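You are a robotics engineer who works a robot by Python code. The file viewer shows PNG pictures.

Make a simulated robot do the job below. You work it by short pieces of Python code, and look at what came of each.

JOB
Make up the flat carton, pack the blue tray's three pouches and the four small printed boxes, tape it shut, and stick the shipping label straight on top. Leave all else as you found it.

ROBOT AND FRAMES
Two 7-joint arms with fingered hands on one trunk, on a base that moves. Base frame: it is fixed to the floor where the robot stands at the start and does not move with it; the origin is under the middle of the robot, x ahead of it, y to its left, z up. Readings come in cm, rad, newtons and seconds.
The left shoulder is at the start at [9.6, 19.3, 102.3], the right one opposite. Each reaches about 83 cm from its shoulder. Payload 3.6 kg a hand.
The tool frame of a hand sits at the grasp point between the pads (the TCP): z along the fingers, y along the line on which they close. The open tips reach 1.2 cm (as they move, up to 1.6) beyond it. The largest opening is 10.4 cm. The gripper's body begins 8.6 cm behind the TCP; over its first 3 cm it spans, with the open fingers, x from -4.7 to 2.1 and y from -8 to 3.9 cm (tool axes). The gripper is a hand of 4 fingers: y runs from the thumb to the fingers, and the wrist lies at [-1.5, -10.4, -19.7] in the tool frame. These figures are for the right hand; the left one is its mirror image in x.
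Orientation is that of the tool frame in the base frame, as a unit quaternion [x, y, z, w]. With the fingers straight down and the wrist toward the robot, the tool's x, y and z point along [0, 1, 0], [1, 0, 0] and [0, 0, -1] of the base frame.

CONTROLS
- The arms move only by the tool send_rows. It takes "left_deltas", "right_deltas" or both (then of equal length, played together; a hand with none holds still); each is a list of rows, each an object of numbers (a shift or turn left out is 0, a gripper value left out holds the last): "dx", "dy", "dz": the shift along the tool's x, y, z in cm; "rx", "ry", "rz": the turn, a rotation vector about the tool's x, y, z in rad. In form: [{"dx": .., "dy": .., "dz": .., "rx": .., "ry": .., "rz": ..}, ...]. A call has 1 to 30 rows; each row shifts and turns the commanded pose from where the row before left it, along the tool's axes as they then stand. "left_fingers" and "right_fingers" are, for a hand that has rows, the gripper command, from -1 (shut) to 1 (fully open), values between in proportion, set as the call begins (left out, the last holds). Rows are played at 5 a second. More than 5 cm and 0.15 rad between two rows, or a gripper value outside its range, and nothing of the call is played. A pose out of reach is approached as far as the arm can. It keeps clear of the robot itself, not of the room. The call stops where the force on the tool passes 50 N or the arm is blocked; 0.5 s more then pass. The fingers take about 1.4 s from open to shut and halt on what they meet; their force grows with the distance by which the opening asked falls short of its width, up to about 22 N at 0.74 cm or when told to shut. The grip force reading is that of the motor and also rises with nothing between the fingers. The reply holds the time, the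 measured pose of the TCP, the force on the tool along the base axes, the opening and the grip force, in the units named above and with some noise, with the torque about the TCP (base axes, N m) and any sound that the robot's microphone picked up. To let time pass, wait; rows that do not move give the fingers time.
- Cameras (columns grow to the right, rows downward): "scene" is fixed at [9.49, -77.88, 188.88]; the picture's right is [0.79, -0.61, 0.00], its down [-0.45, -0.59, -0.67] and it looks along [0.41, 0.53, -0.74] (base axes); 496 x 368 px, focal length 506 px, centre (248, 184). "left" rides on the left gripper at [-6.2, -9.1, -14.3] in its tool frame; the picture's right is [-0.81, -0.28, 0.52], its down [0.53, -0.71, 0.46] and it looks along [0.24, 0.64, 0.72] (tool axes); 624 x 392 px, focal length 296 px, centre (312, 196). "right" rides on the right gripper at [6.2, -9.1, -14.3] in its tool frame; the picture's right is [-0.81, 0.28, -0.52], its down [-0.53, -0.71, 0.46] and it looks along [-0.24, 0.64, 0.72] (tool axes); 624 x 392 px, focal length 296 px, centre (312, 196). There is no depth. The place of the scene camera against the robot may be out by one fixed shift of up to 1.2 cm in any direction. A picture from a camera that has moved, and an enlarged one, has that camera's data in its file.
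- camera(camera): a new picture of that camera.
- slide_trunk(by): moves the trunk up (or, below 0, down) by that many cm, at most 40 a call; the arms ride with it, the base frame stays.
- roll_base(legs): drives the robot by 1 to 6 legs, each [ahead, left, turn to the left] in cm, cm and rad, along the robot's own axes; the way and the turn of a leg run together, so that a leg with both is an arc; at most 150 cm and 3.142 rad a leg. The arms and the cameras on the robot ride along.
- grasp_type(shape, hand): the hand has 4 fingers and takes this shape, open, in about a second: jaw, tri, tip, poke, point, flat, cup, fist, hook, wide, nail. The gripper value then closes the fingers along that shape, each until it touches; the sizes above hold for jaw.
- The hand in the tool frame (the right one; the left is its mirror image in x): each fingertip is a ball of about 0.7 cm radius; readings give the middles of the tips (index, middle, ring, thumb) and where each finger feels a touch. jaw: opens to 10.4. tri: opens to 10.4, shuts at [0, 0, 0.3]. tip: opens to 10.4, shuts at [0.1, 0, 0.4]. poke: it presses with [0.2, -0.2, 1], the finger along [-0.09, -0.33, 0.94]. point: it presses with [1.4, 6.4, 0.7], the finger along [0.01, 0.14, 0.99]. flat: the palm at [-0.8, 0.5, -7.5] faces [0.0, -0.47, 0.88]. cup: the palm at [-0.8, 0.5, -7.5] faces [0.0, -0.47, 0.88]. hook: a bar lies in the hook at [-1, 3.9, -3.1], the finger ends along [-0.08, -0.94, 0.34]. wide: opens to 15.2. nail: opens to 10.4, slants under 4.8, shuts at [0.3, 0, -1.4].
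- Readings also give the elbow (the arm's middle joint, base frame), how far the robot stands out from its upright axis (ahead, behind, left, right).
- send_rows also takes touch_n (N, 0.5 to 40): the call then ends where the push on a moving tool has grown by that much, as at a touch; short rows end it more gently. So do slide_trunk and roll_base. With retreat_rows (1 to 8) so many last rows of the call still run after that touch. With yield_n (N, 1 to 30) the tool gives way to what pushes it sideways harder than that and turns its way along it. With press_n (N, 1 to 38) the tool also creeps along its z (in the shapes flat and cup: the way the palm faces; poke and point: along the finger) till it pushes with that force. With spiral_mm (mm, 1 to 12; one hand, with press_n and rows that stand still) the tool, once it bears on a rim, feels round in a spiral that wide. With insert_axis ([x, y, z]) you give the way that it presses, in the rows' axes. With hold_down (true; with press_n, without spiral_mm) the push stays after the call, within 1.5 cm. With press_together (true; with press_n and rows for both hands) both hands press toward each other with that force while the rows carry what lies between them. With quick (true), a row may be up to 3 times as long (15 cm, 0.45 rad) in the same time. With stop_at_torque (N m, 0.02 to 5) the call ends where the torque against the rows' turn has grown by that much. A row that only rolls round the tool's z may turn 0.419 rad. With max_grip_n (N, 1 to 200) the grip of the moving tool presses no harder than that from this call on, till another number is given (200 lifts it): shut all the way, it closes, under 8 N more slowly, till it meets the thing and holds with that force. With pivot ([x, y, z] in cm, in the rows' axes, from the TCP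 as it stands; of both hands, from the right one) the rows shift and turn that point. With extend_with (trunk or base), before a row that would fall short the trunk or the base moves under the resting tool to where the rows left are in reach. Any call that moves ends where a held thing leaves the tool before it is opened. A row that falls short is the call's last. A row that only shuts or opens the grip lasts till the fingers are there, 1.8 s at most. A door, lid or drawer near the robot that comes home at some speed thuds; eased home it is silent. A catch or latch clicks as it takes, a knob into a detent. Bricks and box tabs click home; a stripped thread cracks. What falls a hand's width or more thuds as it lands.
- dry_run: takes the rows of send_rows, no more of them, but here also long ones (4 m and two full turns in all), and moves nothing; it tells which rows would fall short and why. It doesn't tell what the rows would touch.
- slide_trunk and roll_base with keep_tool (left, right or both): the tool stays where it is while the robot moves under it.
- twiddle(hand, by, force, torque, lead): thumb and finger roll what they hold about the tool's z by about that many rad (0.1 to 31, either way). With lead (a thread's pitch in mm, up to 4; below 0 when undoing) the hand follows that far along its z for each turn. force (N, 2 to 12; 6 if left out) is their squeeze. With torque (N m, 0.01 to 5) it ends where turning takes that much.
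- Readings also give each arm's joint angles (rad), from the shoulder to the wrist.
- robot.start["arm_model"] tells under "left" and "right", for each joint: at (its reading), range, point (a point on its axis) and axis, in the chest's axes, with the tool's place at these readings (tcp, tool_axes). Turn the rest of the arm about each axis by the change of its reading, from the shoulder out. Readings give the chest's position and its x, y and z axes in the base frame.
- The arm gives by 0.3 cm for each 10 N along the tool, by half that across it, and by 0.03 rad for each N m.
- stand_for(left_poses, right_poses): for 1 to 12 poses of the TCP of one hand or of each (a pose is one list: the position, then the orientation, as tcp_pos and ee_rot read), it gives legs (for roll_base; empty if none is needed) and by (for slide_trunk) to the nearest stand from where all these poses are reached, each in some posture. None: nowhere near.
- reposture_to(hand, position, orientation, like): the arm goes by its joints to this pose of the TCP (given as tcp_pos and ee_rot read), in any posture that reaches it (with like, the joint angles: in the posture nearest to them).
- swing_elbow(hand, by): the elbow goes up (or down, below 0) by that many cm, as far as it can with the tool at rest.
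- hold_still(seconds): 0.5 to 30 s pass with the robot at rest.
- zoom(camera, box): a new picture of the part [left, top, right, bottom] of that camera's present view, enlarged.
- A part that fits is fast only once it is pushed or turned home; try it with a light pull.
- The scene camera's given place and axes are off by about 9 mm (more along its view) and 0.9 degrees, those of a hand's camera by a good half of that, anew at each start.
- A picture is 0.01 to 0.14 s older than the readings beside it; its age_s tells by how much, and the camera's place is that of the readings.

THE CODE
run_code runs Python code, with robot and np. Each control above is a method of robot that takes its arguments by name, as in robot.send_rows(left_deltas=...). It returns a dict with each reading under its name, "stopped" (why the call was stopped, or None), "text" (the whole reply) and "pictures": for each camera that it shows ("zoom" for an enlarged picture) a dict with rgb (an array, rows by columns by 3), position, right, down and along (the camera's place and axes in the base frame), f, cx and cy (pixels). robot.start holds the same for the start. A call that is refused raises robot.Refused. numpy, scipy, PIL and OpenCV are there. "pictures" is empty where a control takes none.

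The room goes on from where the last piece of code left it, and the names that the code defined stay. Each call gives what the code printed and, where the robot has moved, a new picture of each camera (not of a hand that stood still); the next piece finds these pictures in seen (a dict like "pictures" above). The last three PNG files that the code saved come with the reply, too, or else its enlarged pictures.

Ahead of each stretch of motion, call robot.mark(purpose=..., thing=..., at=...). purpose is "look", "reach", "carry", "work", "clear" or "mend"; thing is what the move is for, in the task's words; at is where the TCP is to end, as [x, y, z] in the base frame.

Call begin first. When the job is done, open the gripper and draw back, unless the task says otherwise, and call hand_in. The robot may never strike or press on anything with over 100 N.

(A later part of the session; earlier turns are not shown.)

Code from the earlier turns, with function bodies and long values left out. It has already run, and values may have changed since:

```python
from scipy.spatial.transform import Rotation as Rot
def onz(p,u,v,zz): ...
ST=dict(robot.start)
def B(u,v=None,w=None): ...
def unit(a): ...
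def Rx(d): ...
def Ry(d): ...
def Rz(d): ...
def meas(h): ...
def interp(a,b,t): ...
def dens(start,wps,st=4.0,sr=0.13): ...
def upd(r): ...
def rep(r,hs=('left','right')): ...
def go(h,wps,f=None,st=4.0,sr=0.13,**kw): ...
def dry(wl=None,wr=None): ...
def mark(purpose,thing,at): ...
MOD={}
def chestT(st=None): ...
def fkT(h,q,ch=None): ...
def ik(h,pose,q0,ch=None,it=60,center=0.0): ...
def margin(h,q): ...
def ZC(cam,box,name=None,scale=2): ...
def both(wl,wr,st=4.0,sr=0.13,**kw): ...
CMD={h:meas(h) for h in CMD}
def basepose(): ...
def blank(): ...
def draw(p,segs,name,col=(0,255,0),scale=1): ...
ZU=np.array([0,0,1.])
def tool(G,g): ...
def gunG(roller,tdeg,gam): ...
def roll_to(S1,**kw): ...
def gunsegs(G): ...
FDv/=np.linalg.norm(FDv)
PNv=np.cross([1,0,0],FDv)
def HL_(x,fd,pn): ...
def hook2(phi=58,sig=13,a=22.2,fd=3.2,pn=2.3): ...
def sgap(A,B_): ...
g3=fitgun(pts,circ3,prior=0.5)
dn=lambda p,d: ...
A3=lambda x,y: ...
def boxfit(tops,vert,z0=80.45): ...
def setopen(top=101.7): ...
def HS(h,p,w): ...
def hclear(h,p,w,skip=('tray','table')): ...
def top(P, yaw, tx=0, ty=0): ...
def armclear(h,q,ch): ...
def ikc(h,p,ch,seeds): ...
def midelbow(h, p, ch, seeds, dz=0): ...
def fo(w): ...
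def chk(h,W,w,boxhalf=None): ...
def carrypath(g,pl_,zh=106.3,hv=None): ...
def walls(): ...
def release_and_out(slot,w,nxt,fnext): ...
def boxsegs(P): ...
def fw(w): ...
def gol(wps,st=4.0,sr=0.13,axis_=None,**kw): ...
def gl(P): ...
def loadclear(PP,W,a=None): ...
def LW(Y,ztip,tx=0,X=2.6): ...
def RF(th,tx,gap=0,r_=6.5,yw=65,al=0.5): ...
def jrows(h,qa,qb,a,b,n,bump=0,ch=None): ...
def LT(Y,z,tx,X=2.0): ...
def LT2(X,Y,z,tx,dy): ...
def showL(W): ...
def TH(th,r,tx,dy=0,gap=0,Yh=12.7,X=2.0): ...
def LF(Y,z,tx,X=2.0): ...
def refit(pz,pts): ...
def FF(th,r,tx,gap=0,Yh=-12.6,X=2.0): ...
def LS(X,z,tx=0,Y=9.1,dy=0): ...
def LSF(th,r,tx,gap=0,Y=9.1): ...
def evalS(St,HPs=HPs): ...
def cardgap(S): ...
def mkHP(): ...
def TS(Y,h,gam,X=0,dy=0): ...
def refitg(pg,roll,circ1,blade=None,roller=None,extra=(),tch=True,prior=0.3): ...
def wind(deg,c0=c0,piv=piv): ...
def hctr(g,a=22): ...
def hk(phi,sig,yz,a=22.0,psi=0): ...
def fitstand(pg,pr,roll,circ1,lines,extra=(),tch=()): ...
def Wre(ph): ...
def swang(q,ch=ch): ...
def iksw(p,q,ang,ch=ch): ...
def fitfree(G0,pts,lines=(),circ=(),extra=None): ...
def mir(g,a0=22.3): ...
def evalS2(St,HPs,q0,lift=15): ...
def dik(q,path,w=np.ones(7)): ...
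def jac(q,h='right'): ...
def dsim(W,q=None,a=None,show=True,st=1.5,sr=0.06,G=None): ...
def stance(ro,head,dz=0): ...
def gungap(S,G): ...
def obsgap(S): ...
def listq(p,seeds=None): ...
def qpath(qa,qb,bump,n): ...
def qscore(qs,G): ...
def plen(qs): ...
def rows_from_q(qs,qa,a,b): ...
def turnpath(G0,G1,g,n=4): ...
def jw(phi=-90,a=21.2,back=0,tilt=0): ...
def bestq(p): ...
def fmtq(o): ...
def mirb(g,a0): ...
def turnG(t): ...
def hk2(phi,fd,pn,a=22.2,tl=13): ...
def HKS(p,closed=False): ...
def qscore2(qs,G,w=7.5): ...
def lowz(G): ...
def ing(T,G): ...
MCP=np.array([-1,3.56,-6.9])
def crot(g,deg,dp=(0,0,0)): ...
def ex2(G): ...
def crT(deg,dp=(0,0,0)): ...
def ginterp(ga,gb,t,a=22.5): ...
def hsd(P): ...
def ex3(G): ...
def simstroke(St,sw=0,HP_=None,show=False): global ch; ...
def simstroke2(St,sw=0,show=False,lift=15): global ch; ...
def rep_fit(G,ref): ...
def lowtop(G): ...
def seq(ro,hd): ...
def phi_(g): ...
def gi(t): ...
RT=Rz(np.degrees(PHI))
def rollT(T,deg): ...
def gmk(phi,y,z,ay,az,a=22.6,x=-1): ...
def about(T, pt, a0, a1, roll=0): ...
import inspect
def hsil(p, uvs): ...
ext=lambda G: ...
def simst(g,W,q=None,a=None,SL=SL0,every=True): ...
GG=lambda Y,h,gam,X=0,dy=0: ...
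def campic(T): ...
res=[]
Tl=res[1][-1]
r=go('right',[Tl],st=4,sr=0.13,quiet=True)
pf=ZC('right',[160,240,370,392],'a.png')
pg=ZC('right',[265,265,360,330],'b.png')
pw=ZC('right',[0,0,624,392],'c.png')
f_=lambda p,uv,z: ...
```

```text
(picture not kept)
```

```python
import linecache
av=unit(np.array([91.8-88.4,-82.1+72.6,0.]));av2=unit(np.array([91.7-88.3,-93.4+84.2,0]));av=unit(av+av2)
GFL=(np.array([78.8,-68,2.6]),np.column_stack([av,np.cross(ZU,av),ZU]))
print(np.degrees(np.arctan2(av[1],av[0])),GFL[0]+GFL[1]@np.array([10.5,5.95,0]),GFL[0]+GFL[1]@np.array([29.2,3.6,0]))
draw(pg,gunsegs(GFL),'a.png')
def bp(T): return [float(x) for x in list(B(T[0]))+list(Rot.from_matrix(RT@T[1]).as_quat())]
rc=GFL[0]+GFL[1]@np.array([11,5.95,0])
for h in('left','right'):
  for tx in(0,20):
    T=top(rc,19.7,tx)
    r=robot.stand_for(**{h+'_poses':[bp(T),bp((T[0]+[0,0,8],T[1]))]});print(h,tx,r['text'])
hits=[(k,''.join(v[2])) for k,v in linecache.cache.items() if k.startswith('code') and len(v)>2]
print(len(hits))
for k,s in hits:
    if 'g3=' in s or 'def hk2' in s or 'g2=' in s: print(k,len(s))
```

```text
-70.01270983617344 [ 87.98 -75.83   2.6 ] [ 92.16 -94.21   2.6 ]
left 0 legs: [[7.5, -105.0, 0.0], [0.0, 0.0, -0.262]]
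by: -40.0
left 20 legs: [[7.5, -97.5, 0.0], [0.0, 0.0, -0.524]]
by: -40.0
right 0 legs: [[7.5, -82.5, 0.0], [0.0, 0.0, 0.524]]
by: -40.0
right 20 legs: [[7.5, -82.5, 0.0], [0.0, 0.0, 0.262]]
by: -40.0
542
code183 1072
code188 619
code395 235
code403 603
code433 1782
code541 833
at 918 s; pictures: scene, a.png
```

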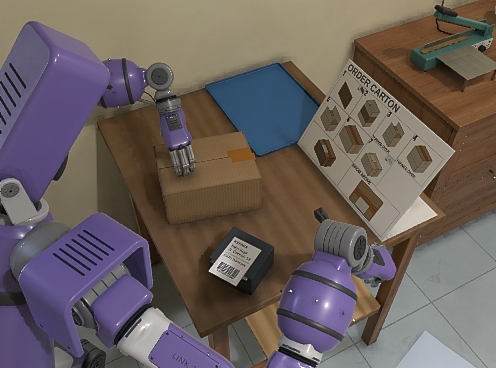

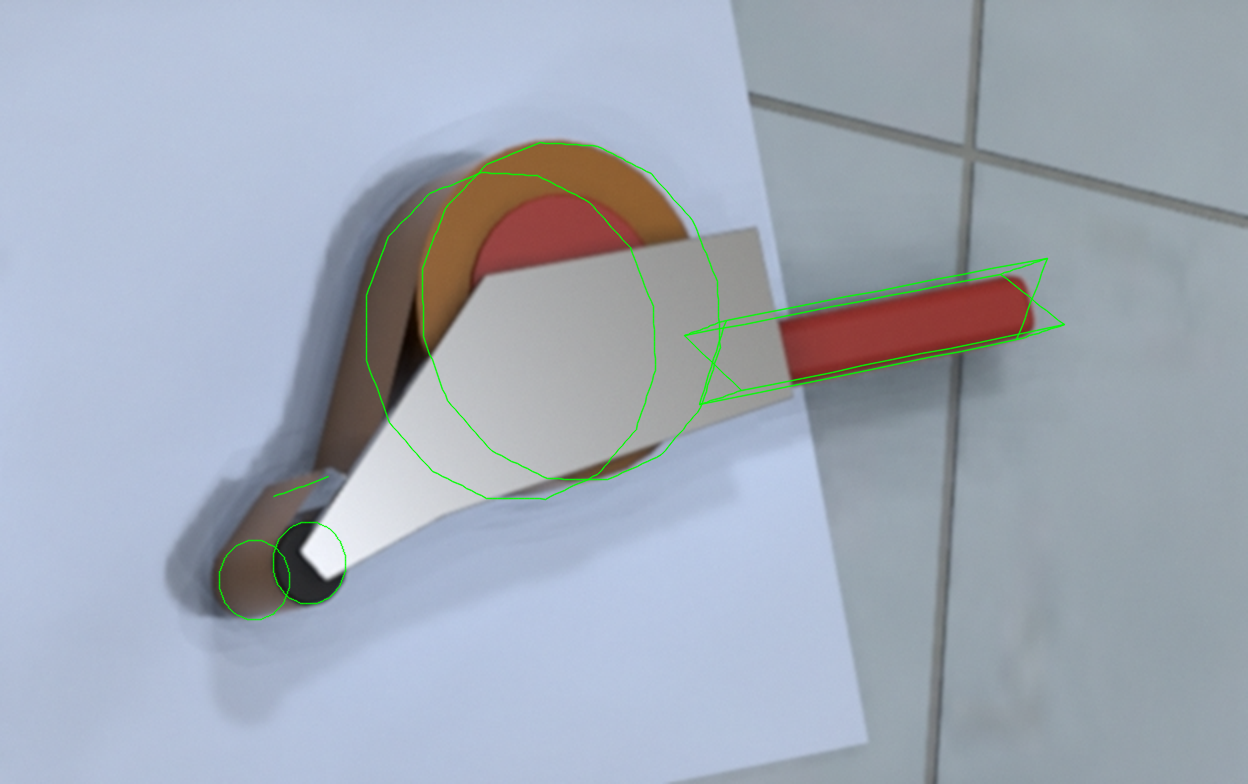

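```python
H=dict(hits)
for i in range(100,184):
    s=H.get('code%d'%i,'')
    if 'hook' in s or 'rf=' in s or "f=-1" in s or 'g1=' in s or 'g_act=' in s: print(i,len(s),[l[:110] for l in s.split('\n') if 'hook' in l or 'rf=' in l or 'f=-1' in l or 'g_act=' in l or 'mark(' in l][:4])
for n in('g0','g1','g2','g3'):
    if n in globals():
        try:
            g=globals()[n];print(n,round(phi_(g),1),hctr(g,22.6),g[1][0].round(2))
        except Exception as e: pass
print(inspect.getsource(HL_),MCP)
```

```text
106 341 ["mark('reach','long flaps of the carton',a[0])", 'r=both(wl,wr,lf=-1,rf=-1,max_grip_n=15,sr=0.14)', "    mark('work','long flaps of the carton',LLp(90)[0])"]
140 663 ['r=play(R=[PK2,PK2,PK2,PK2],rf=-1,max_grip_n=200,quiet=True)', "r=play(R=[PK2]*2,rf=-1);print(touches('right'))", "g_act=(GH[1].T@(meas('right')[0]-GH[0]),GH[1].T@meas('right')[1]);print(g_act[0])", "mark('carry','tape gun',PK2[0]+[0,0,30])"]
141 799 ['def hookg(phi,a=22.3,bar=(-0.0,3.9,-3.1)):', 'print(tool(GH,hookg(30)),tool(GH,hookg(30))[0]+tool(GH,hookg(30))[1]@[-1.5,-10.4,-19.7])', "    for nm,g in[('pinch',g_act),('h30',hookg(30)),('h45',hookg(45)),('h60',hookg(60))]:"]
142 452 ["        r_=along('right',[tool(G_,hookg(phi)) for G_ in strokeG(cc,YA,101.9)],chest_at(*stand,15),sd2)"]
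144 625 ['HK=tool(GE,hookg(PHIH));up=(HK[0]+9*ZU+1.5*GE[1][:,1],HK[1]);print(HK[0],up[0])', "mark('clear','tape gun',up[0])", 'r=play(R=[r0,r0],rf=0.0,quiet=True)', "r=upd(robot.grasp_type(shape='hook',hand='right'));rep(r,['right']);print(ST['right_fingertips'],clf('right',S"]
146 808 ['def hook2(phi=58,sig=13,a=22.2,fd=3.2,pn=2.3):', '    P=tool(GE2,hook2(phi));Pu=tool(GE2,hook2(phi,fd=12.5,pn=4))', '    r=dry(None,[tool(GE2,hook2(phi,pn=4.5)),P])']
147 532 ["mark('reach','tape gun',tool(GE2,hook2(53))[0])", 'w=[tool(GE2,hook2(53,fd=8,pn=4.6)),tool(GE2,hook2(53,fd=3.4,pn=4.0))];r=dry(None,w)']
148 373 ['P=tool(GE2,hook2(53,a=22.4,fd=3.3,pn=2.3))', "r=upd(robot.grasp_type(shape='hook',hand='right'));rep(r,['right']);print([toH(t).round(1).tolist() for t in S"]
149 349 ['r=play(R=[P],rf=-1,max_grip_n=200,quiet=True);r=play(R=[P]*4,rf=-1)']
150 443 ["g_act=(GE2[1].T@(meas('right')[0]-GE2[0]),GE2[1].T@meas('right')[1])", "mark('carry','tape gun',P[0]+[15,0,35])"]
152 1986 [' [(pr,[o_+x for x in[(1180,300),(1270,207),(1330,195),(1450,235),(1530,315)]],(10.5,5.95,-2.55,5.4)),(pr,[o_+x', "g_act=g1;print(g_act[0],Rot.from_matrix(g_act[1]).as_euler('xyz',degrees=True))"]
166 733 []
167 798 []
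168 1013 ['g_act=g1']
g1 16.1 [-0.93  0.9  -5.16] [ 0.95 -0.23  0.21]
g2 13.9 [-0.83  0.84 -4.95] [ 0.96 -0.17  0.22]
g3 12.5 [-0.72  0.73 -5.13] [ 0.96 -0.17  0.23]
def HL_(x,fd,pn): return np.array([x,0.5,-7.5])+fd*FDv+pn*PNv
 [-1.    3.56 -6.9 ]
at 918 s; pictures: none, as the robot has not moved
```

```python
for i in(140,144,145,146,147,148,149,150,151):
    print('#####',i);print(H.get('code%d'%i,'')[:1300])
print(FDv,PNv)
gq=hook2(53,a=22.4,fd=3.3,pn=2.3);print(phi_(gq),hctr(gq,22.4),gq[1][0].round(2),gq[0])
```

```text
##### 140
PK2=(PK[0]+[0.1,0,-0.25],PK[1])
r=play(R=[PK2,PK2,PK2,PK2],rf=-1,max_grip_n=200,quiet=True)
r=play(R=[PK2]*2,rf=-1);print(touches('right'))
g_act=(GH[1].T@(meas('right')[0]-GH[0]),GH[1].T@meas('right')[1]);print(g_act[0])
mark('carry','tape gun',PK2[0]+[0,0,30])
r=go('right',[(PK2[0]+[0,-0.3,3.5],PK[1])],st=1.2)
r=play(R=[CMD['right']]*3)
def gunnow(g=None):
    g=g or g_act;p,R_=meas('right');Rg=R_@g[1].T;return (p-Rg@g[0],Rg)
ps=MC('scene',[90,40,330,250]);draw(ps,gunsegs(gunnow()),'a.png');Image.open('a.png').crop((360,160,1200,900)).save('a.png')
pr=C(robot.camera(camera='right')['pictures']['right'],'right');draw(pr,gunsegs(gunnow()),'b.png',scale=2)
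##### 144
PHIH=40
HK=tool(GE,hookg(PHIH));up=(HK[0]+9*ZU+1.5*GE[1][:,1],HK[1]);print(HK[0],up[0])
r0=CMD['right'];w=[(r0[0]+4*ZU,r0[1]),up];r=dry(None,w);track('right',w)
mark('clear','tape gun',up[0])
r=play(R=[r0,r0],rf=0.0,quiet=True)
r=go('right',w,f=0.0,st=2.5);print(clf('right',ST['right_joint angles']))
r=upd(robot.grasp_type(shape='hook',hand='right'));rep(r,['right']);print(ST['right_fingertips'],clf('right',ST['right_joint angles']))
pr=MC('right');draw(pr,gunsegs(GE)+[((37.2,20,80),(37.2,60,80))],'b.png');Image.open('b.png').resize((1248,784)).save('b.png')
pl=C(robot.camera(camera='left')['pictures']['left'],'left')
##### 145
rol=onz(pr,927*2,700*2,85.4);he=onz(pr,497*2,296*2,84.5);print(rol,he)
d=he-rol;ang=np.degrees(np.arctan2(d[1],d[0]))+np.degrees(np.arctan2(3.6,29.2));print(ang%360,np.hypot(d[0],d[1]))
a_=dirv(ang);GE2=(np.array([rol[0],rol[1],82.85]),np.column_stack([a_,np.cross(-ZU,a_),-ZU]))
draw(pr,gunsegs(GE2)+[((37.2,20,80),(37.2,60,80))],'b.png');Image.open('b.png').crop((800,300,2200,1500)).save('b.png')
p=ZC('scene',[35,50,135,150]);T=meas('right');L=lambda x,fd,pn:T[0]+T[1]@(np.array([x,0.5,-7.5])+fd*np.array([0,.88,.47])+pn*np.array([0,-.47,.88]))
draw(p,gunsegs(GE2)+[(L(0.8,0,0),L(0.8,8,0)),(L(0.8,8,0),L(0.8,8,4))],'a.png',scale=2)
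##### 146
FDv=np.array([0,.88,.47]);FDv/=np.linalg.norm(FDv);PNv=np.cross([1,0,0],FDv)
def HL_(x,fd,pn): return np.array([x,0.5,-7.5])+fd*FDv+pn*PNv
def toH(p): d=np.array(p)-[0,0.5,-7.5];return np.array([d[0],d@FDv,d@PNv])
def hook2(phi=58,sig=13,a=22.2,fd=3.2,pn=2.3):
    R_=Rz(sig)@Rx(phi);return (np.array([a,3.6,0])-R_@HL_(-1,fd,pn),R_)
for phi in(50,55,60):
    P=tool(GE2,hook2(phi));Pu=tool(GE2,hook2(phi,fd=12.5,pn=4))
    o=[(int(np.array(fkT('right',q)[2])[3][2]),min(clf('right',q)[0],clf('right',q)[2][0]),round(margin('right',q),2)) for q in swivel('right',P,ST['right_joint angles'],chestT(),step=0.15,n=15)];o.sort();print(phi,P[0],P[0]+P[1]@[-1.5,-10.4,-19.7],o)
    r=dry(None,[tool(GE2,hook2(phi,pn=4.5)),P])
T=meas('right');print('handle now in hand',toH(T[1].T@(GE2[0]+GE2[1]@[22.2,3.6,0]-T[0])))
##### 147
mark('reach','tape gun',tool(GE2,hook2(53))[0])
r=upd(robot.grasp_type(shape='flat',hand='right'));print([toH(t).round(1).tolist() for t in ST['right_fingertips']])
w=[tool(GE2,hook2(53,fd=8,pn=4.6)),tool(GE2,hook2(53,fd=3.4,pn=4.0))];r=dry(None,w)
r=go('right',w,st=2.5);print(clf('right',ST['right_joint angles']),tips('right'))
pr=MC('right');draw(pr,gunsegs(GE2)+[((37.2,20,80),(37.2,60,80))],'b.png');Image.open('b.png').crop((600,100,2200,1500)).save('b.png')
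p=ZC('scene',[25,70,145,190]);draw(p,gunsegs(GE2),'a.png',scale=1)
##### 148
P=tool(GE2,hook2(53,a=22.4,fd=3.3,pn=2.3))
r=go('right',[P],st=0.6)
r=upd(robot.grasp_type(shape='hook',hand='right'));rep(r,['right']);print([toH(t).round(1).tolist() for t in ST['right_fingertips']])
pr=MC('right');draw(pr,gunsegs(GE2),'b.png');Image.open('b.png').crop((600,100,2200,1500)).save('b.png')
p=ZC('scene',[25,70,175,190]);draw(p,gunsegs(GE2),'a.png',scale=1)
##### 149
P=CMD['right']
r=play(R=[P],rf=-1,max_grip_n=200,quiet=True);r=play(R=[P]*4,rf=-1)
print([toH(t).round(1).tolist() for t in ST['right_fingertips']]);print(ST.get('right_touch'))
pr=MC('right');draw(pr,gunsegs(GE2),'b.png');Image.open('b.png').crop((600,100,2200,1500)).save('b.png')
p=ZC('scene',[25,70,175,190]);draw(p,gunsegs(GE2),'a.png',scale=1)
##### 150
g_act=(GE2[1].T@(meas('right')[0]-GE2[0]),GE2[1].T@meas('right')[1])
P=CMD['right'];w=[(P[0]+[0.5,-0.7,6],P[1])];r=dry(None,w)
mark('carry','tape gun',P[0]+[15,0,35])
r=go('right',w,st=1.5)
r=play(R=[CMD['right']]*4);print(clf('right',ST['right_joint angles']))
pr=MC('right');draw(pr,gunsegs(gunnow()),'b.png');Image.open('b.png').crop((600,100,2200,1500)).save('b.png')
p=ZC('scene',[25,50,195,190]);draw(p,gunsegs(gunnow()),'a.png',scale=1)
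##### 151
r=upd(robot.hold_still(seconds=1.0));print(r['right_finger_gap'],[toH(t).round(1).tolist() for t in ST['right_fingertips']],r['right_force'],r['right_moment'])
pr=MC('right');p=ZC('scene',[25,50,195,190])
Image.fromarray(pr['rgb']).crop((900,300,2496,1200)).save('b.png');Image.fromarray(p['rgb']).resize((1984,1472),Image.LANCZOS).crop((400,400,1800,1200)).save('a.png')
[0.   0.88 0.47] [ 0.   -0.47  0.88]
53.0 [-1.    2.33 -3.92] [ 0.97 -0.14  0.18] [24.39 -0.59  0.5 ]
at 918 s; pictures: none, as the robot has not moved
```

```python
def dikh(h,q,path,ch_):
    q=q.copy();o=[];rg=MOD[h]['rng']
    for p in path:
        for _ in range(3):
            P,R_,pts,axs=fkT(h,q,ch_);J=np.vstack([np.cross(axs,P-np.array(pts)).T/100,np.array(axs).T]);e=np.r_[(p[0]-P)/100,Rot.from_matrix(p[1]@R_.T).as_rotvec()];ww=np.ones(7)
            for k in range(3):
                dq=ww*(J.T@np.linalg.solve((J*ww)@J.T+1e-5*np.eye(6),e));bad=((q+dq>rg[:,1])|(q+dq<rg[:,0]))&(ww>1e-5)
                if not bad.any():break
                ww[bad]=1e-6
            q=np.clip(q+dq,rg[:,0],rg[:,1])
        o.append(q.copy())
    return o
def simh(h,W,ch_=None,q=None,a=None,show=True,S=None):
    ch_=ch_ or chestT();q=np.array(ST[h+'_joint angles']) if q is None else q;a=a or CMD[h];E=0;M=9
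    for w in W:
        ps_=dens(a,[w],1.5,0.06);o=dikh(h,q,ps_,ch_);q=o[-1];a=w
        e=max(np.linalg.norm(fkT(h,x,ch_)[0]-p[0]) for x,p in zip(o,ps_));m=min(margin(h,x) for x in o);E=max(E,e);M=min(M,m)
        if show:
            el=fkT(h,q,ch_)[2][3]
            print('  ',h,w[0].round(0),q.round(1),'e%.1f m%.2f'%(e,m),min(armclear(h,x,ch_) for x in o),'elb',(el if S is None else toR(el,S)).round(0))
    return q,E,M
def RB(P,S): return np.array([S[0],S[1],0])+Rz(S[2])@np.array(P,float)
def toR(P,S): return Rz(-S[2])@(np.array(P)-[S[0],S[1],0])
S0=basepose();ch=chestT()
gpre=hook2(53,a=22.4,fd=3.3,pn=2.3)
Gw=gunG(RB((33,-8,82),S0),S0[2]+180,105);TRw=tool(Gw,gpre)
print(toR(TRw[0],S0),(Rz(-S0[2])@TRw[1]).round(2))
simh('right',[TRw],S=S0)
TLw=top(RB((36,17,103),S0),S0[2]+8,0)
Lm=meas('left');simh('left',[(Lm[0]+[0,0,4],Lm[1]),TLw],a=Lm,S=S0)
print(toR(Lm[0],S0),(Rz(-S0[2])@Lm[1]).round(2),toR(ch[0],S0))
print(hclear('right',TRw,4,skip=()),hclear('left',TLw,15,skip=()))
blank()
```

```text
[ 38.75  -7.5  105.71] [[ 0.47  0.53 -0.71]
 [-0.    0.8   0.6 ]
 [ 0.88 -0.28  0.37]]
   right [ 44.  -0. 106.] [ 0.8  0.5 -0.2  1.7  2.2 -1.5  0.8] e0.0 m0.39 (2.7, 'label') elb [ 19. -33.  92.]
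   left [50. 17. 98.] [ 2.   0.5 -1.4  1.2  2.1 -1.5 -1.4] e0.0 m0.48 (16.5, 'carton') elb [ 36.  31. 116.]
   left [ 30.  20. 103.] [ 2.2  1.  -1.4  2.5  1.2 -1.7  1.5] e4.2 m0.00 (16.0, 'wall') elb [ 25.  45. 119.]
[52.08  5.2  94.17] [[ 0.84 -0.54  0.02]
 [-0.54 -0.84 -0.01]
 [ 0.02 -0.   -1.  ]] [  4.93  -0.13 117.77]
(7.1, 'label', 17) (12.4, 'carton', 0)
at 918 s; pictures: x.png
```

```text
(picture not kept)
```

```python
SF=(57.,-101.,14.)
chF=(RB((16,0,79),SF),Rz(SF[2])@Ry(57))
gL=(np.array([11.3,5.95,-0.6]),np.column_stack([[-1,0,0],[0,1,0],[0,0,-1]]).astype(float))
print(toR(GFL[0]+GFL[1]@gL[0],SF))
qLn=np.array([0.5,0.3,0,1.2,0,0,0.]);
def best_ik(h,T,ch_,n=14):
    rng=np.random.default_rng(0);rg=MOD[h]['rng'];o=[]
    for i in range(n):
        q,e,_=ik(h,T,rg[:,0]+(rg[:,1]-rg[:,0])*(0.2+0.6*rng.random(7)),ch_,center=0.3)
        if e<2e-3:o.append((round(margin(h,q),2),q.round(2)))
    o.sort(key=lambda x:-x[0]);return o
for tx in(0,15):
    T=tool(GFL,(gL[0],gL[1]@Rx(tx)));print(tx,best_ik('left',T,chF)[:4])
for P,hd,gam in[((33,0,30),180,110),((33,0,30),180,130),((30,2,28),170,125),((36,3,34),180,120)]:
    G=gunG(RB(P,SF),SF[2]+hd,gam)
    print(P,hd,gam,'L',best_ik('left',tool(G,gL),chF)[:2]);print('    R53',best_ik('right',tool(G,gpre),chF)[:2]);print('    R12',best_ik('right',tool(G,g3),chF)[:2])
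```

```text
[36.23 16.13  2.  ]
0 [(0.78, array([ 1.09,  0.39, -1.43,  0.92, -0.83, -0.71,  2.22])), (0.71, array([ 0.88,  0.31, -0.91,  0.92,  2.06,  0.53, -1.14])), (0.7, array([ 0.88,  0.3 , -0.89,  0.92, -1.09, -0.52,  1.99])), (0.29, array([ 1.43,  0.3 , -2.27,  0.92, -0.39, -0.92,  2.63]))]
15 [(0.84, array([ 1.28,  0.44, -1.63,  1.  , -0.21, -0.62,  1.9 ])), (0.81, array([ 1.08,  0.41, -1.2 ,  1.  , -0.27, -0.57,  1.56])), (0.37, array([ 0.77, -0.03, -0.03,  1.  , -0.2 , -0.4 ,  0.29])), (0.28, array([ 1.56,  0.34, -2.28,  1.  , -0.08, -0.66,  2.4 ]))]
(33, 0, 30) 180 110 L [(0.61, array([ 1.27,  0.9 , -1.43,  1.91,  1.3 ,  0.4 ,  1.1 ])), (0.61, array([ 0.82,  0.74, -0.82,  1.91, -0.13,  0.15,  2.31]))]
    R53 [(0.49, array([ 0.99,  0.27, -0.24,  1.73,  1.98, -1.52,  0.64])), (0.46, array([ 1.02,  0.34, -0.32,  1.73, -1.09,  1.44, -2.54]))]
    R12 [(0.31, array([ 1.37,  0.92, -1.3 ,  2.2 ,  1.65,  0.18,  1.13])), (0.31, array([ 0.58,  0.08, -0.16,  2.21, -1.8 ,  0.96, -2.24]))]
(33, 0, 30) 180 130 L [(0.69, array([ 1.28,  0.85, -1.33,  1.82,  1.4 ,  0.11,  1.33])), (0.69, array([ 0.78,  0.57, -0.59,  1.82, -1.65,  0.4 , -2.26]))]
    R53 [(0.53, array([ 1.2 ,  0.29, -0.41,  1.31, -0.97,  1.48, -2.44])), (0.39, array([ 1.15,  0.15, -0.2 ,  1.31, -1.17,  1.62, -2.36]))]
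    R12 [(0.55, array([ 1.46,  0.82, -1.25,  1.96,  1.98, -0.05,  1.2 ])), (0.55, array([ 0.84,  0.24, -0.29,  1.96, -1.83,  0.89, -1.81]))]
(30, 2, 28) 170 125 L [(0.75, array([ 1.61,  0.85, -1.81,  1.76,  1.07,  0.35,  1.66])), (0.64, array([ 1.52,  0.86, -1.69,  1.76, -2.22, -0.3 , -1.38]))]
    R53 [(0.49, array([ 0.92,  0.29, -0.27,  1.58, -1.07,  1.36, -2.51])), (0.46, array([ 0.89,  0.1 , -0.06,  1.58, -1.27,  1.54, -2.43]))]
    R12 [(0.41, array([ 1.38,  0.87, -1.39,  2.1 ,  1.98,  0.33,  1.03])), (0.41, array([ 0.56,  0.1 , -0.2 ,  2.1 , -1.93,  0.79, -1.99]))]
(36, 3, 34) 180 120 L [(0.55, array([ 1.4 ,  1.  , -1.4 ,  1.96,  1.38,  0.21,  1.3 ])), (0.55, array([ 0.72,  0.61, -0.42,  1.96, -1.59,  0.46, -2.38]))]
    R53 [(0.63, array([ 1.23,  0.29, -0.43,  1.55, -1.03,  1.36, -2.38])), (0.49, array([ 1.17,  0.14, -0.24,  1.55, -1.21,  1.52, -2.3 ]))]
    R12 [(0.4, array([ 1.94,  0.82, -1.71,  2.12,  2.14,  0.31,  1.12])), (0.4, array([ 0.9 ,  0.24, -0.38,  2.12, -1.99,  0.82, -1.71]))]
at 918 s; pictures: none, as the robot has not moved
```

```python
Gw=gunG(RB((27,-17,84),S0),S0[2]+180,120);TRw=tool(Gw,gpre);print(toR(TRw[0],S0))
mid=interp(CMD['right'],TRw,0.5);mid=(mid[0]+[0,0,5],mid[1])
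simh('right',[mid,TRw],S=S0)
for hd,P in[(-90,(48,16,106)),(-60,(48,16,106)),(-40,(50,16,106))]:
    TLw=top(RB(P,S0),S0[2]+hd,0)
    simh('left',[(Lm[0]+[0,0,4],Lm[1]),TLw],a=Lm,S=S0);print(sgap(HS('left',TLw,15),HKS(TRw)))
dry(None,[mid,TRw]);blank()
```

```text
[ 38.69 -16.5  105.42]
   right [ 58. -22. 107.] [ 1.   1.3 -0.1  1.6  2.  -1.7  0.9] e0.0 m0.28 (30.0, 'printer') elb [ 14. -49. 110.]
   right [ 48.  -8. 105.] [ 0.8  0.7 -0.2  1.6  2.5 -1.6  0.9] e0.0 m0.29 (6.4, 'printer') elb [ 16. -39.  94.]
   left [50. 17. 98.] [ 2.   0.5 -1.4  1.2  2.1 -1.5 -1.4] e0.0 m0.48 (16.5, 'carton') elb [ 36.  31. 116.]
   left [ 41.  25. 106.] [ 2.1  1.  -1.4  1.7  2.1 -1.4 -0.8] e0.0 m0.51 (16.8, 'wall') elb [ 27.  43. 119.]
20.3
   left [50. 17. 98.] [ 2.   0.5 -1.4  1.2  2.1 -1.5 -1.4] e0.0 m0.48 (16.5, 'carton') elb [ 36.  31. 116.]
   left [ 41.  25. 106.] [ 2.2  1.1 -1.5  1.9  1.8 -1.1 -0.2] e0.0 m0.52 (16.2, 'wall') elb [ 24.  45. 120.]
22.4
   left [50. 17. 98.] [ 2.   0.5 -1.4  1.2  2.1 -1.5 -1.4] e0.0 m0.48 (16.5, 'carton') elb [ 36.  31. 116.]
   left [ 43.  26. 106.] [ 2.3  1.1 -1.5  2.   1.6 -1.1  0.3] e0.0 m0.52 (16.3, 'wall') elb [ 24.  45. 121.]
25.5
every row is in reach
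right fingertips at the last pose, as now bent (base frame): [[50.7, -18.7, 102.5], [49.7, -19.4, 101.1], [49.1, -20.2, 99.6], [52.1, -12.4, 103.7]]
at 918 s; pictures: scene, x.png
```

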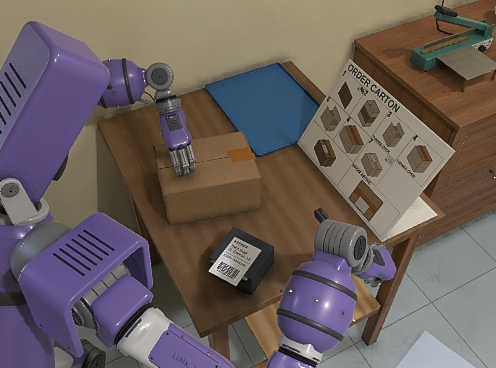

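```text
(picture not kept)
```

```python
CMD['left']=meas('left');Lm=CMD['left']
mark('mend','let go of the carton to fetch the dropped tape gun',Lm[0]+[0,0,12])
r=go('left',[(Lm[0]+[0,0,1.2],Lm[1]),(Lm[0]+[0,0,4.5],Lm[1])],st=1.0,quiet=True)
CMD['left']=(meas('left')[0],Lm[1]);rep(r,['left'])
p1=ZC('scene',[150,95,290,205],'a.png');blank()
```

```text
t 920.1 stopped: None
  left p [49.64 17.36 97.71] err [0. 0. 0.] 0.4deg F [-0.25 -0.35 -0.3 ] M [-0.02 -0.02  0.02] gap 6.13 grip 0.0 
      q [ 1.98  0.48 -1.41  1.24  2.09 -1.53 -1.37] elbow [ 23.77  32.96 115.12]
  > left joints allow a turn about the tool's z of: [1.571, -4.363]
  > stops so far: 1
at 920 s; pictures: scene, left, a.png, x.png
```

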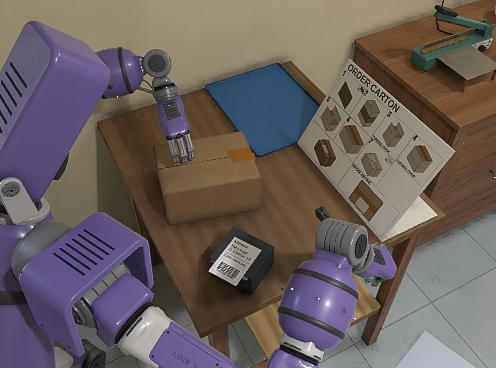

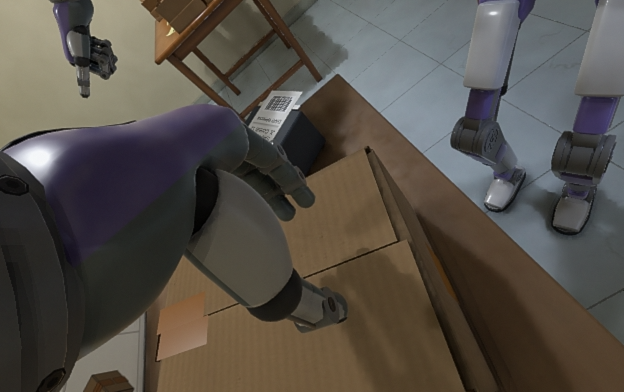

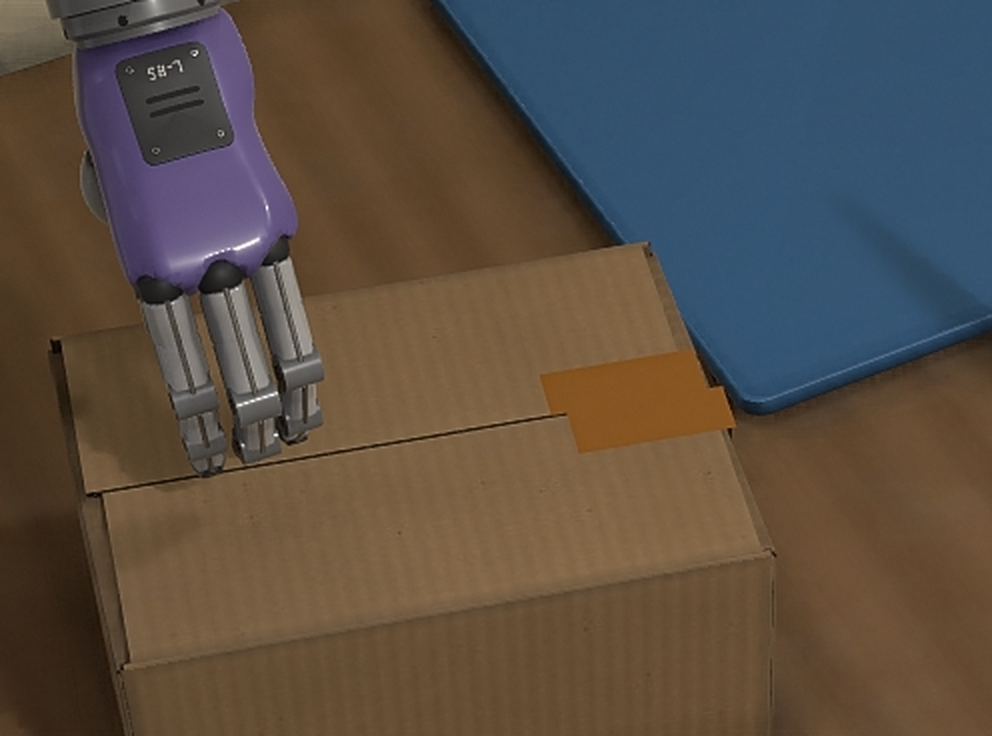

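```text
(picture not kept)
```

```python
Gw=gunG(RB((27,-18,86),S0),S0[2]+180,120);TRw=tool(Gw,gpre)
mid=interp(CMD['right'],TRw,0.5);mid=(mid[0]+[0,0,4],mid[1])
TLw=top(RB((48,16,107),S0),S0[2]-55,0)
mL=interp(CMD['left'],TLw,0.5);mL=(mL[0]+[0,0,2],mL[1])
dry([mL,TLw],[mid,TRw])
mark('mend','draw the arms in to walk to the dropped tape gun',TLw[0])
r=both([mL,TLw],[mid,TRw],lf=1,rf=1,max_grip_n=200,quiet=True);rep(r)
print(r['stands out'])
mark('mend','walk to the dropped tape gun',RB((48,16,107),(10,-75,15)))
r=roll_to((9,-72,12));blank()
```

```text
every row is in reach
left fingertips at the last pose, as now bent (base frame): [[47.5, 14.9, 106.6], [48.6, 16.3, 106.6], [49.7, 17.5, 107.0], [42.0, 20.0, 106.8]]
right fingertips at the last pose, as now bent (base frame): [[51.0, -19.7, 104.4], [50.0, -20.4, 103.0], [49.4, -21.2, 101.5], [52.4, -13.4, 105.6]]
t 924.7 stopped: None
  left p [ 41.42  24.73 106.83] err [ 0.16 -0.19 -0.17] 0.2deg F [ 0.2  -0.57  0.  ] M [ 0.02 -0.02 -0.01] gap 15.05 grip 0.0 
      q [ 2.23  1.09 -1.46  1.96  1.79 -1.14 -0.07] elbow [  6.2   40.41 119.89]
  right p [ 48.05  -9.35 107.29] err [ 0.01 -0.16 -0.13] 0.2deg F [-0.28 -0.15 -0.6 ] M [-0.01 -0.01 -0.01] gap 3.98 grip 0.1 
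      q [ 0.77  0.73 -0.13  1.63  2.53 -1.59  0.96] elbow [ 38.26 -39.57  95.35]
  > left joints allow a turn about the tool's z of: [2.793, -3.316]
  > right joints allow a turn about the tool's z of: [1.047, -2.443]
  > stops so far: 1
[56.4, 26.0, 52.3, 47.3]
t 930.3 stopped: None
  left p [ 52.29 -45.26 106.88] err [ 11.03 -70.18  -0.12] 14.9deg F [ 0.41 -1.25  0.3 ] M [-0.03 -0.01  0.  ] gap 15.05 grip 0.0 
      q [ 2.23  1.09 -1.46  1.96  1.79 -1.14 -0.06] elbow [ 22.33 -21.18 120.14]
  right p [ 50.04 -80.   107.21] err [  2.   -70.82  -0.21] 14.8deg F [-0.95 -0.97 -0.3 ] M [ 0.01  0.03 -0.01] gap 3.98 grip 0.2 
      q [ 0.77  0.73 -0.14  1.62  2.53 -1.59  0.96] elbow [  32.62 -106.49   95.28]
  > stops so far: 1
base [  8.4 -70.7  12.1]
at 930 s; pictures: scene, right, left, x.png
```

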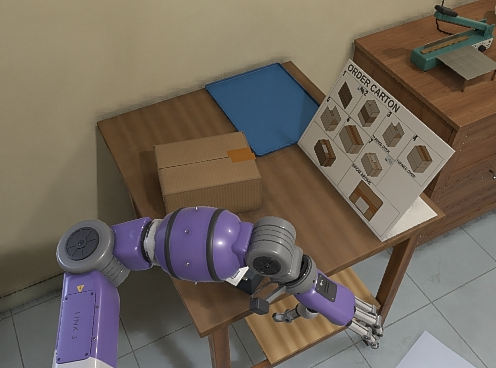

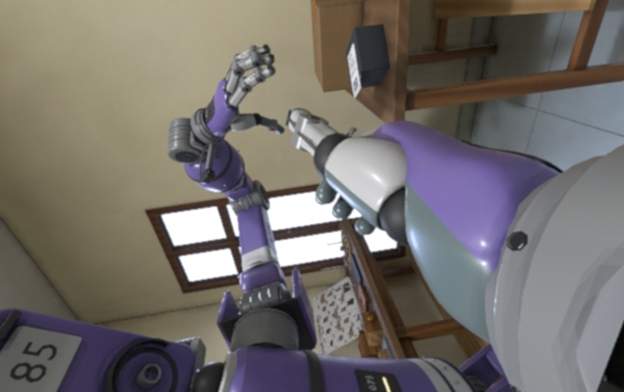

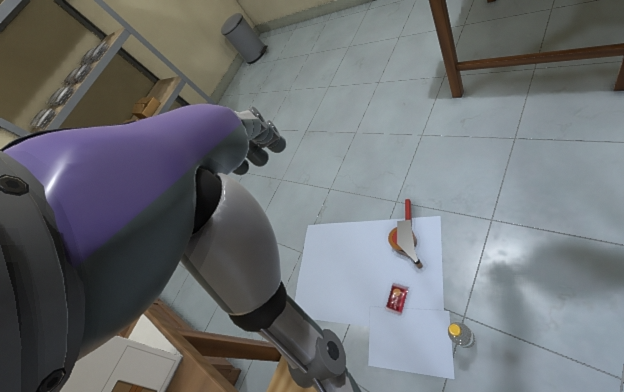

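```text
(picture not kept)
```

```python
pl=ZC('left',[0,0,624,392],'a.png');pg2=ZC('left',[360,185,460,285],'b.png')
draw(pg2,gunsegs(GFL),'b.png')
print('legs',f_(pl,(915,192),0),f_(pl,(1240,180),0),'bottle',f_(pl,(928,672),0),'sheet',[f_(pl,uv,0) for uv in[(881,432),(886,620),(908,757)]])
def stf(tx,dz=0):
    T=tool(GFL,(gL[0]+[0,0,dz],gL[1]@Rx(tx)));r=robot.stand_for(left_poses=[bp(T)]);S=np.array(basepose())
    for l in r['legs']: S=np.r_[RB((l[0],l[1],0),S)[:2],S[2]+np.degrees(l[2])]
    print(tx,r['legs'],r['by'],S.round(1),toR(T[0],S).round(1))
for tx in(0,10,20,-10):stf(tx)
blank()
```

```text
legs [  87.8 -154.7    0. ] [  30.8 -153.4    0. ] bottle [ 58.6 -49.1   0. ] sheet [array([ 77.9, -90.3,   0. ]), array([ 67. , -54.6,   0. ]), array([ 58.2, -35.4,   0. ])]
0 [[45.0, -37.5, 0.0]] -40.0 [ 60.2 -98.   12.1] [31.9 15.1  2. ]
10 [[45.0, -37.5, 0.0]] -40.0 [ 60.2 -98.   12.1] [31.9 15.1  2. ]
20 [[45.0, -37.5, 0.0]] -40.0 [ 60.2 -98.   12.1] [31.9 15.1  2. ]
Traceback (most recent call last):
  File "code550", line 9, in <module>
    for tx in(0,10,20,-10):stf(tx)
                           ~~~^^^^
  File "code550", line 7, in stf
    for l in r['legs']: S=np.r_[RB((l[0],l[1],0),S)[:2],S[2]+np.degrees(l[2])]
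             ~^^^^^^^^
TypeError: 'NoneType' object is not iterable
at 930 s; pictures: scene, a.png, b.png
```

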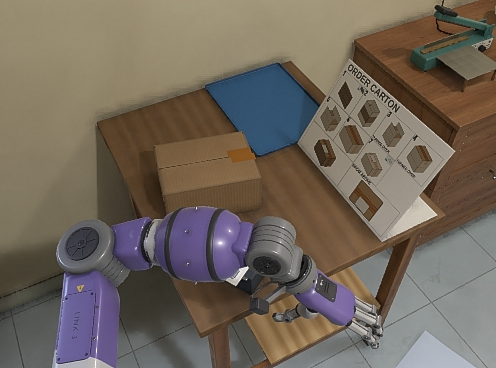

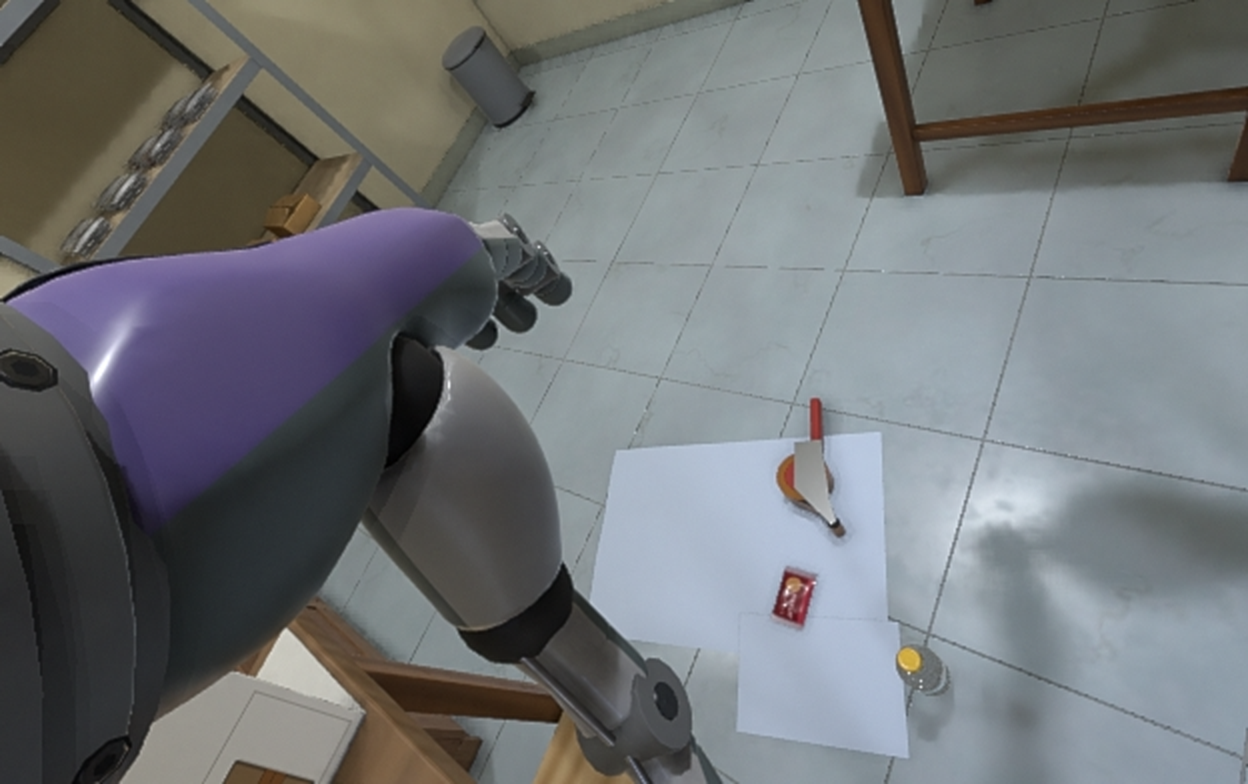

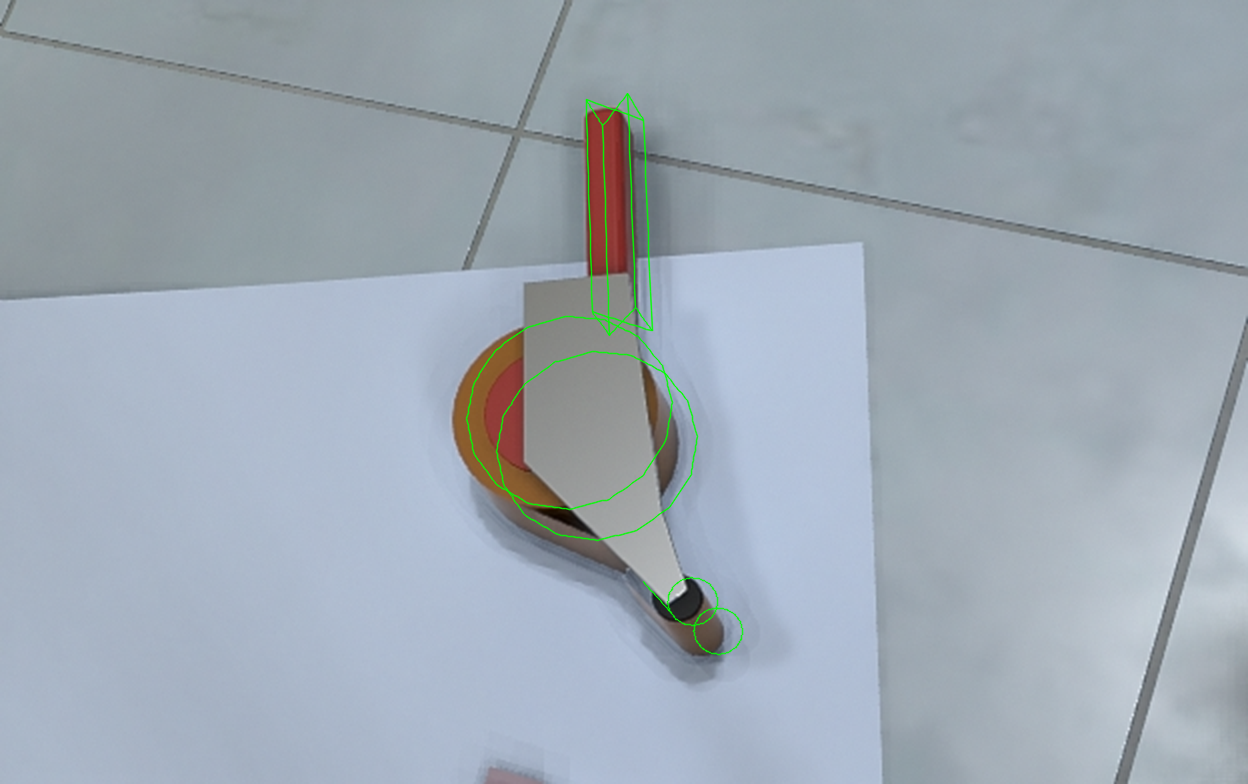

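```python
GFL=(GFL[0]+[0.5,0.1,0],GFL[1]@Rz(-0.5))
SF=(62.3,-101.5,18.)
mark('mend','walk to the dropped tape gun',RB((48,16,107),SF))
r=roll_to(SF)
S1=basepose();print(toR(GFL[0]+GFL[1]@gL[0],S1),r['stands out'])
mark('mend','squat to the dropped tape gun',meas('left')[0]-[0,0,40])
r=upd(robot.slide_trunk(by=-22));rep(r)
for h in('left','right'):CMD[h]=meas(h)
ch=chestT();print(toR(ch[0],S1),r['stands out'],r['trunk travel left (down, up)'],np.degrees(np.arccos(ch[1][2,2])));blank()
```

```text
t 934.6 stopped: None
  left p [102.34 -70.86 107.03] err [ 50.05 -25.59   0.15] 6.1deg F [-0.44  0.23  0.2 ] M [ 0.04 -0.04  0.02] gap 15.05 grip 0.2 
      q [ 2.23  1.09 -1.46  1.96  1.79 -1.14 -0.06] elbow [ 69.93 -50.14 120.07]
  right p [ 104.   -105.56  107.14] err [ 53.96 -25.56  -0.07] 6.3deg F [-0.87  0.36  0.6 ] M [ 0.   -0.02  0.01] gap 3.98 grip 0.0 
      q [ 0.77  0.73 -0.14  1.62  2.53 -1.59  0.96] elbow [  89.38 -133.51   94.99]
  > stops so far: 1
base [  61.4 -101.    18.1]
[33.58 14.79  2.  ] [56.4, 26.0, 52.3, 47.3]
t 937.9 stopped: None
  left p [102.55 -70.82  85.  ] err [  0.21   0.04 -22.03] 0.3deg F [-0.46  0.33  0.4 ] M [-0.01  0.03 -0.02] gap 15.05 grip 0.0 
      q [ 1.83  1.02 -0.68  2.14  1.6  -1.47  0.07] elbow [ 75.   -49.48  89.59]
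  right p [ 103.96 -105.62   85.2 ] err [ -0.04  -0.06 -21.94] 0.2deg F [-0.51 -0.59  0.7 ] M [-0.04 -0.01  0.02] gap 3.98 grip 0.0 
      q [ 0.8   0.72  0.02  1.79  2.51 -1.59  1.01] elbow [  89.66 -133.68   72.15]
  > stops so far: 1
[10.09  0.03 96.62] [56.4, 29.8, 52.6, 47.3] [-18.4, 35.3] 40.4563957337222
at 938 s; pictures: scene, right, left, x.png
```

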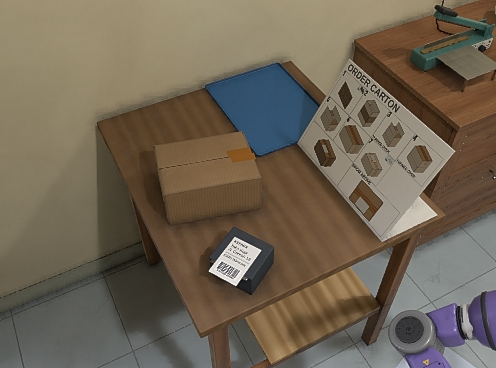

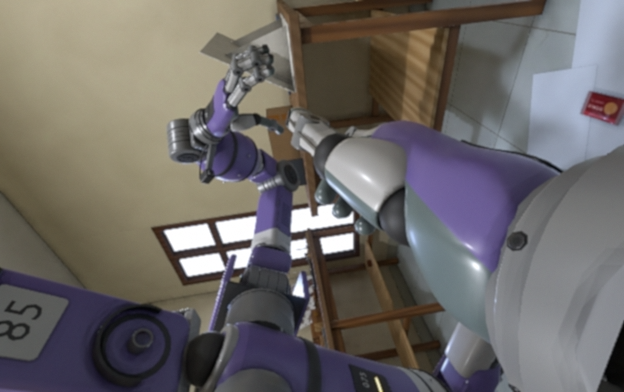

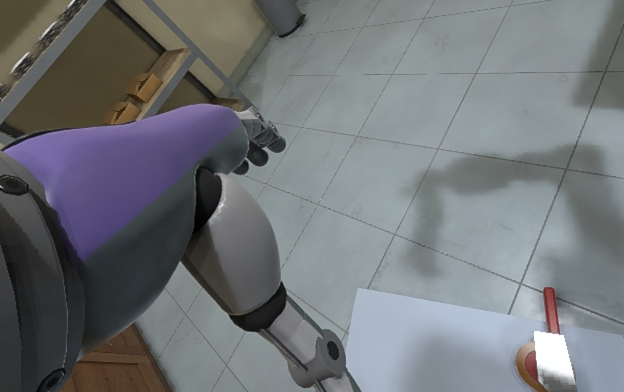

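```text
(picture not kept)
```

```python
r=upd(robot.slide_trunk(by=-18.2));rep(r)
for h in('left','right'):CMD[h]=meas(h)
ch=chestT();print(toR(ch[0],S1),r['stands out'],r['trunk travel left (down, up)'],np.degrees(np.arccos(ch[1][2,2])))
for tx in(0,10,20):
    gLt=(gL[0],gL[1]@Rx(tx));T=tool(GFL,gLt)
    W=[(T[0]+[4,1,28],T[1]),(T[0]+[0,0,9],T[1]),T]
    print(tx);simh('left',W,S=S1);dry(W,None)
blank()
```

```text
t 940.7 stopped: None
  left p [102.41 -70.86  66.84] err [ -0.13  -0.04 -18.16] 0.2deg F [ 0.49 -0.52  0.1 ] M [ 0.03 -0.    0.  ] gap 15.05 grip 0.1 
      q [ 1.75  1.02 -0.42  2.32  1.6  -1.57  0.16] elbow [ 77.66 -48.14  69.  ]
  right p [ 103.99 -105.68   67.05] err [  0.03  -0.06 -18.15] 0.2deg F [ 0.17 -0.38 -0.8 ] M [-0.02  0.02 -0.02] gap 3.98 grip 0.0 
      q [ 0.71  0.75  0.12  1.95  2.54 -1.56  0.97] elbow [  89.92 -134.86   54.78]
  > stops so far: 1
[15.1   0.15 79.01] [56.4, 29.0, 53.0, 47.9] [-0.2, 53.5] 47.623457471221165
0
   left [ 93. -76.  30.] [ 0.2  0.4 -0.4  2.3 -0.3 -1.1  0.7] e4.0 m0.00 (20.8, 'table') elb [ 3. 31. 52.]
   left [ 89. -77.  11.] [ 0.3  0.2 -0.3  1.5 -0.7 -0.4  0.9] e0.0 m0.27 (47.3, 'table') elb [ 3. 25. 50.]
   left [ 89. -77.   2.] [ 0.5 -0.2  0.3  0.9 -1.3  0.1  0.9] e0.0 m0.19 (49.7, 'table') elb [10. 14. 47.]
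left hand would fall short: row 1, 2, 3 (row 1: joint 4 at its end (1 is at the shoulder); short by 31.1 cm and 0.785 rad; another posture of the arm reaches the last pose; with extend_with the robot looks for a place from which the rows are in reach)
left fingertips at the last pose, as now bent (base frame): [[83.0, -89.1, 3.3], [82.7, -87.5, 3.3], [82.5, -85.9, 3.7], [66.5, -91.4, 3.4]]
10
   left [ 93. -76.  30.] [ 0.5  0.6 -0.6  2.3 -0.1 -1.3  0.9] e2.7 m0.00 (20.8, 'table') elb [11. 37. 52.]
   left [ 89. -77.  11.] [ 0.5  0.4 -0.7  1.6 -0.4 -0.7  1.1] e0.0 m0.27 (41.8, 'table') elb [ 9. 31. 49.]
   left [ 89. -77.   2.] [ 0.6  0.2 -0.6  1.  -0.6 -0.4  1.2] e0.0 m0.63 (46.8, 'table') elb [13. 25. 47.]
left hand would fall short: row 1, 2 (row 1: joint 4 at its end (1 is at the shoulder); short by 29.7 cm and 0.768 rad; another posture of the arm reaches the last pose; with extend_with the robot looks for a place from which the rows are in reach)
left fingertips at the last pose, as now bent (base frame): [[83.1, -89.1, 1.9], [82.8, -87.4, 1.8], [82.7, -85.8, 2.2], [66.9, -91.3, 4.9]]
20
   left [ 93. -76.  30.] [ 0.8  0.8 -0.8  2.2  0.2 -1.5  1.1] e1.1 m0.00 (20.9, 'table') elb [18. 40. 54.]
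   left [ 89. -77.  11.] [ 0.7  0.6 -0.9  1.6 -0.  -0.9  1.1] e0.0 m0.31 (36.3, 'table') elb [15. 34. 50.]
   left [ 89. -77.   2.] [ 0.8  0.3 -1.   1.  -0.1 -0.6  1.1] e0.0 m0.75 (43.6, 'table') elb [18. 28. 47.]
left hand would fall short: row 1 (row 1: joint 4 at its end (1 is at the shoulder); short by 27.6 cm and 0.733 rad; another posture of the arm reaches the last pose; with extend_with the robot looks for a place from which the rows are in reach)
left fingertips at the last pose, as now bent (base frame): [[82.9, -89.1, 0.4], [82.6, -87.5, 0.3], [82.6, -85.9, 0.7], [67.5, -91.2, 6.2]]
at 941 s; pictures: scene, right, left, x.png
```

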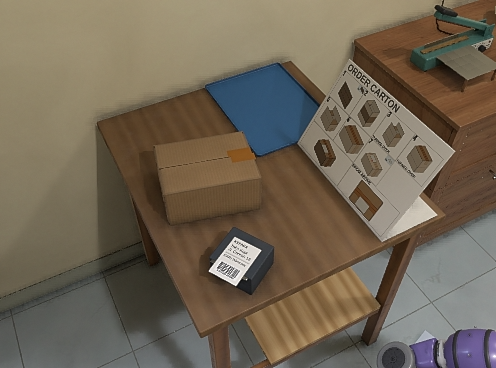

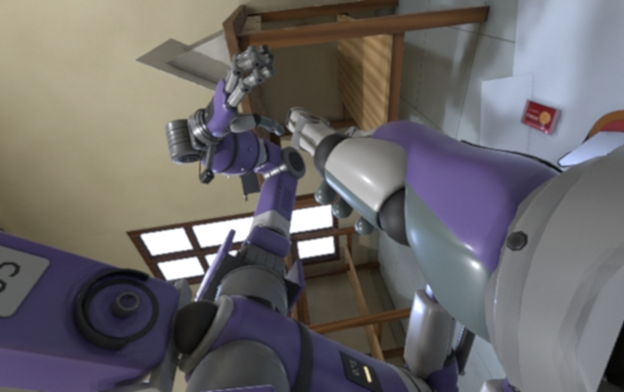

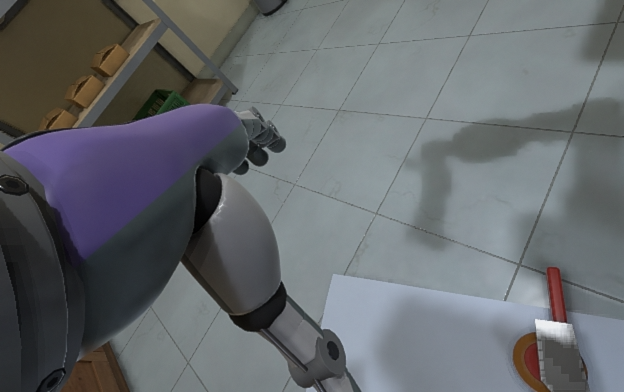

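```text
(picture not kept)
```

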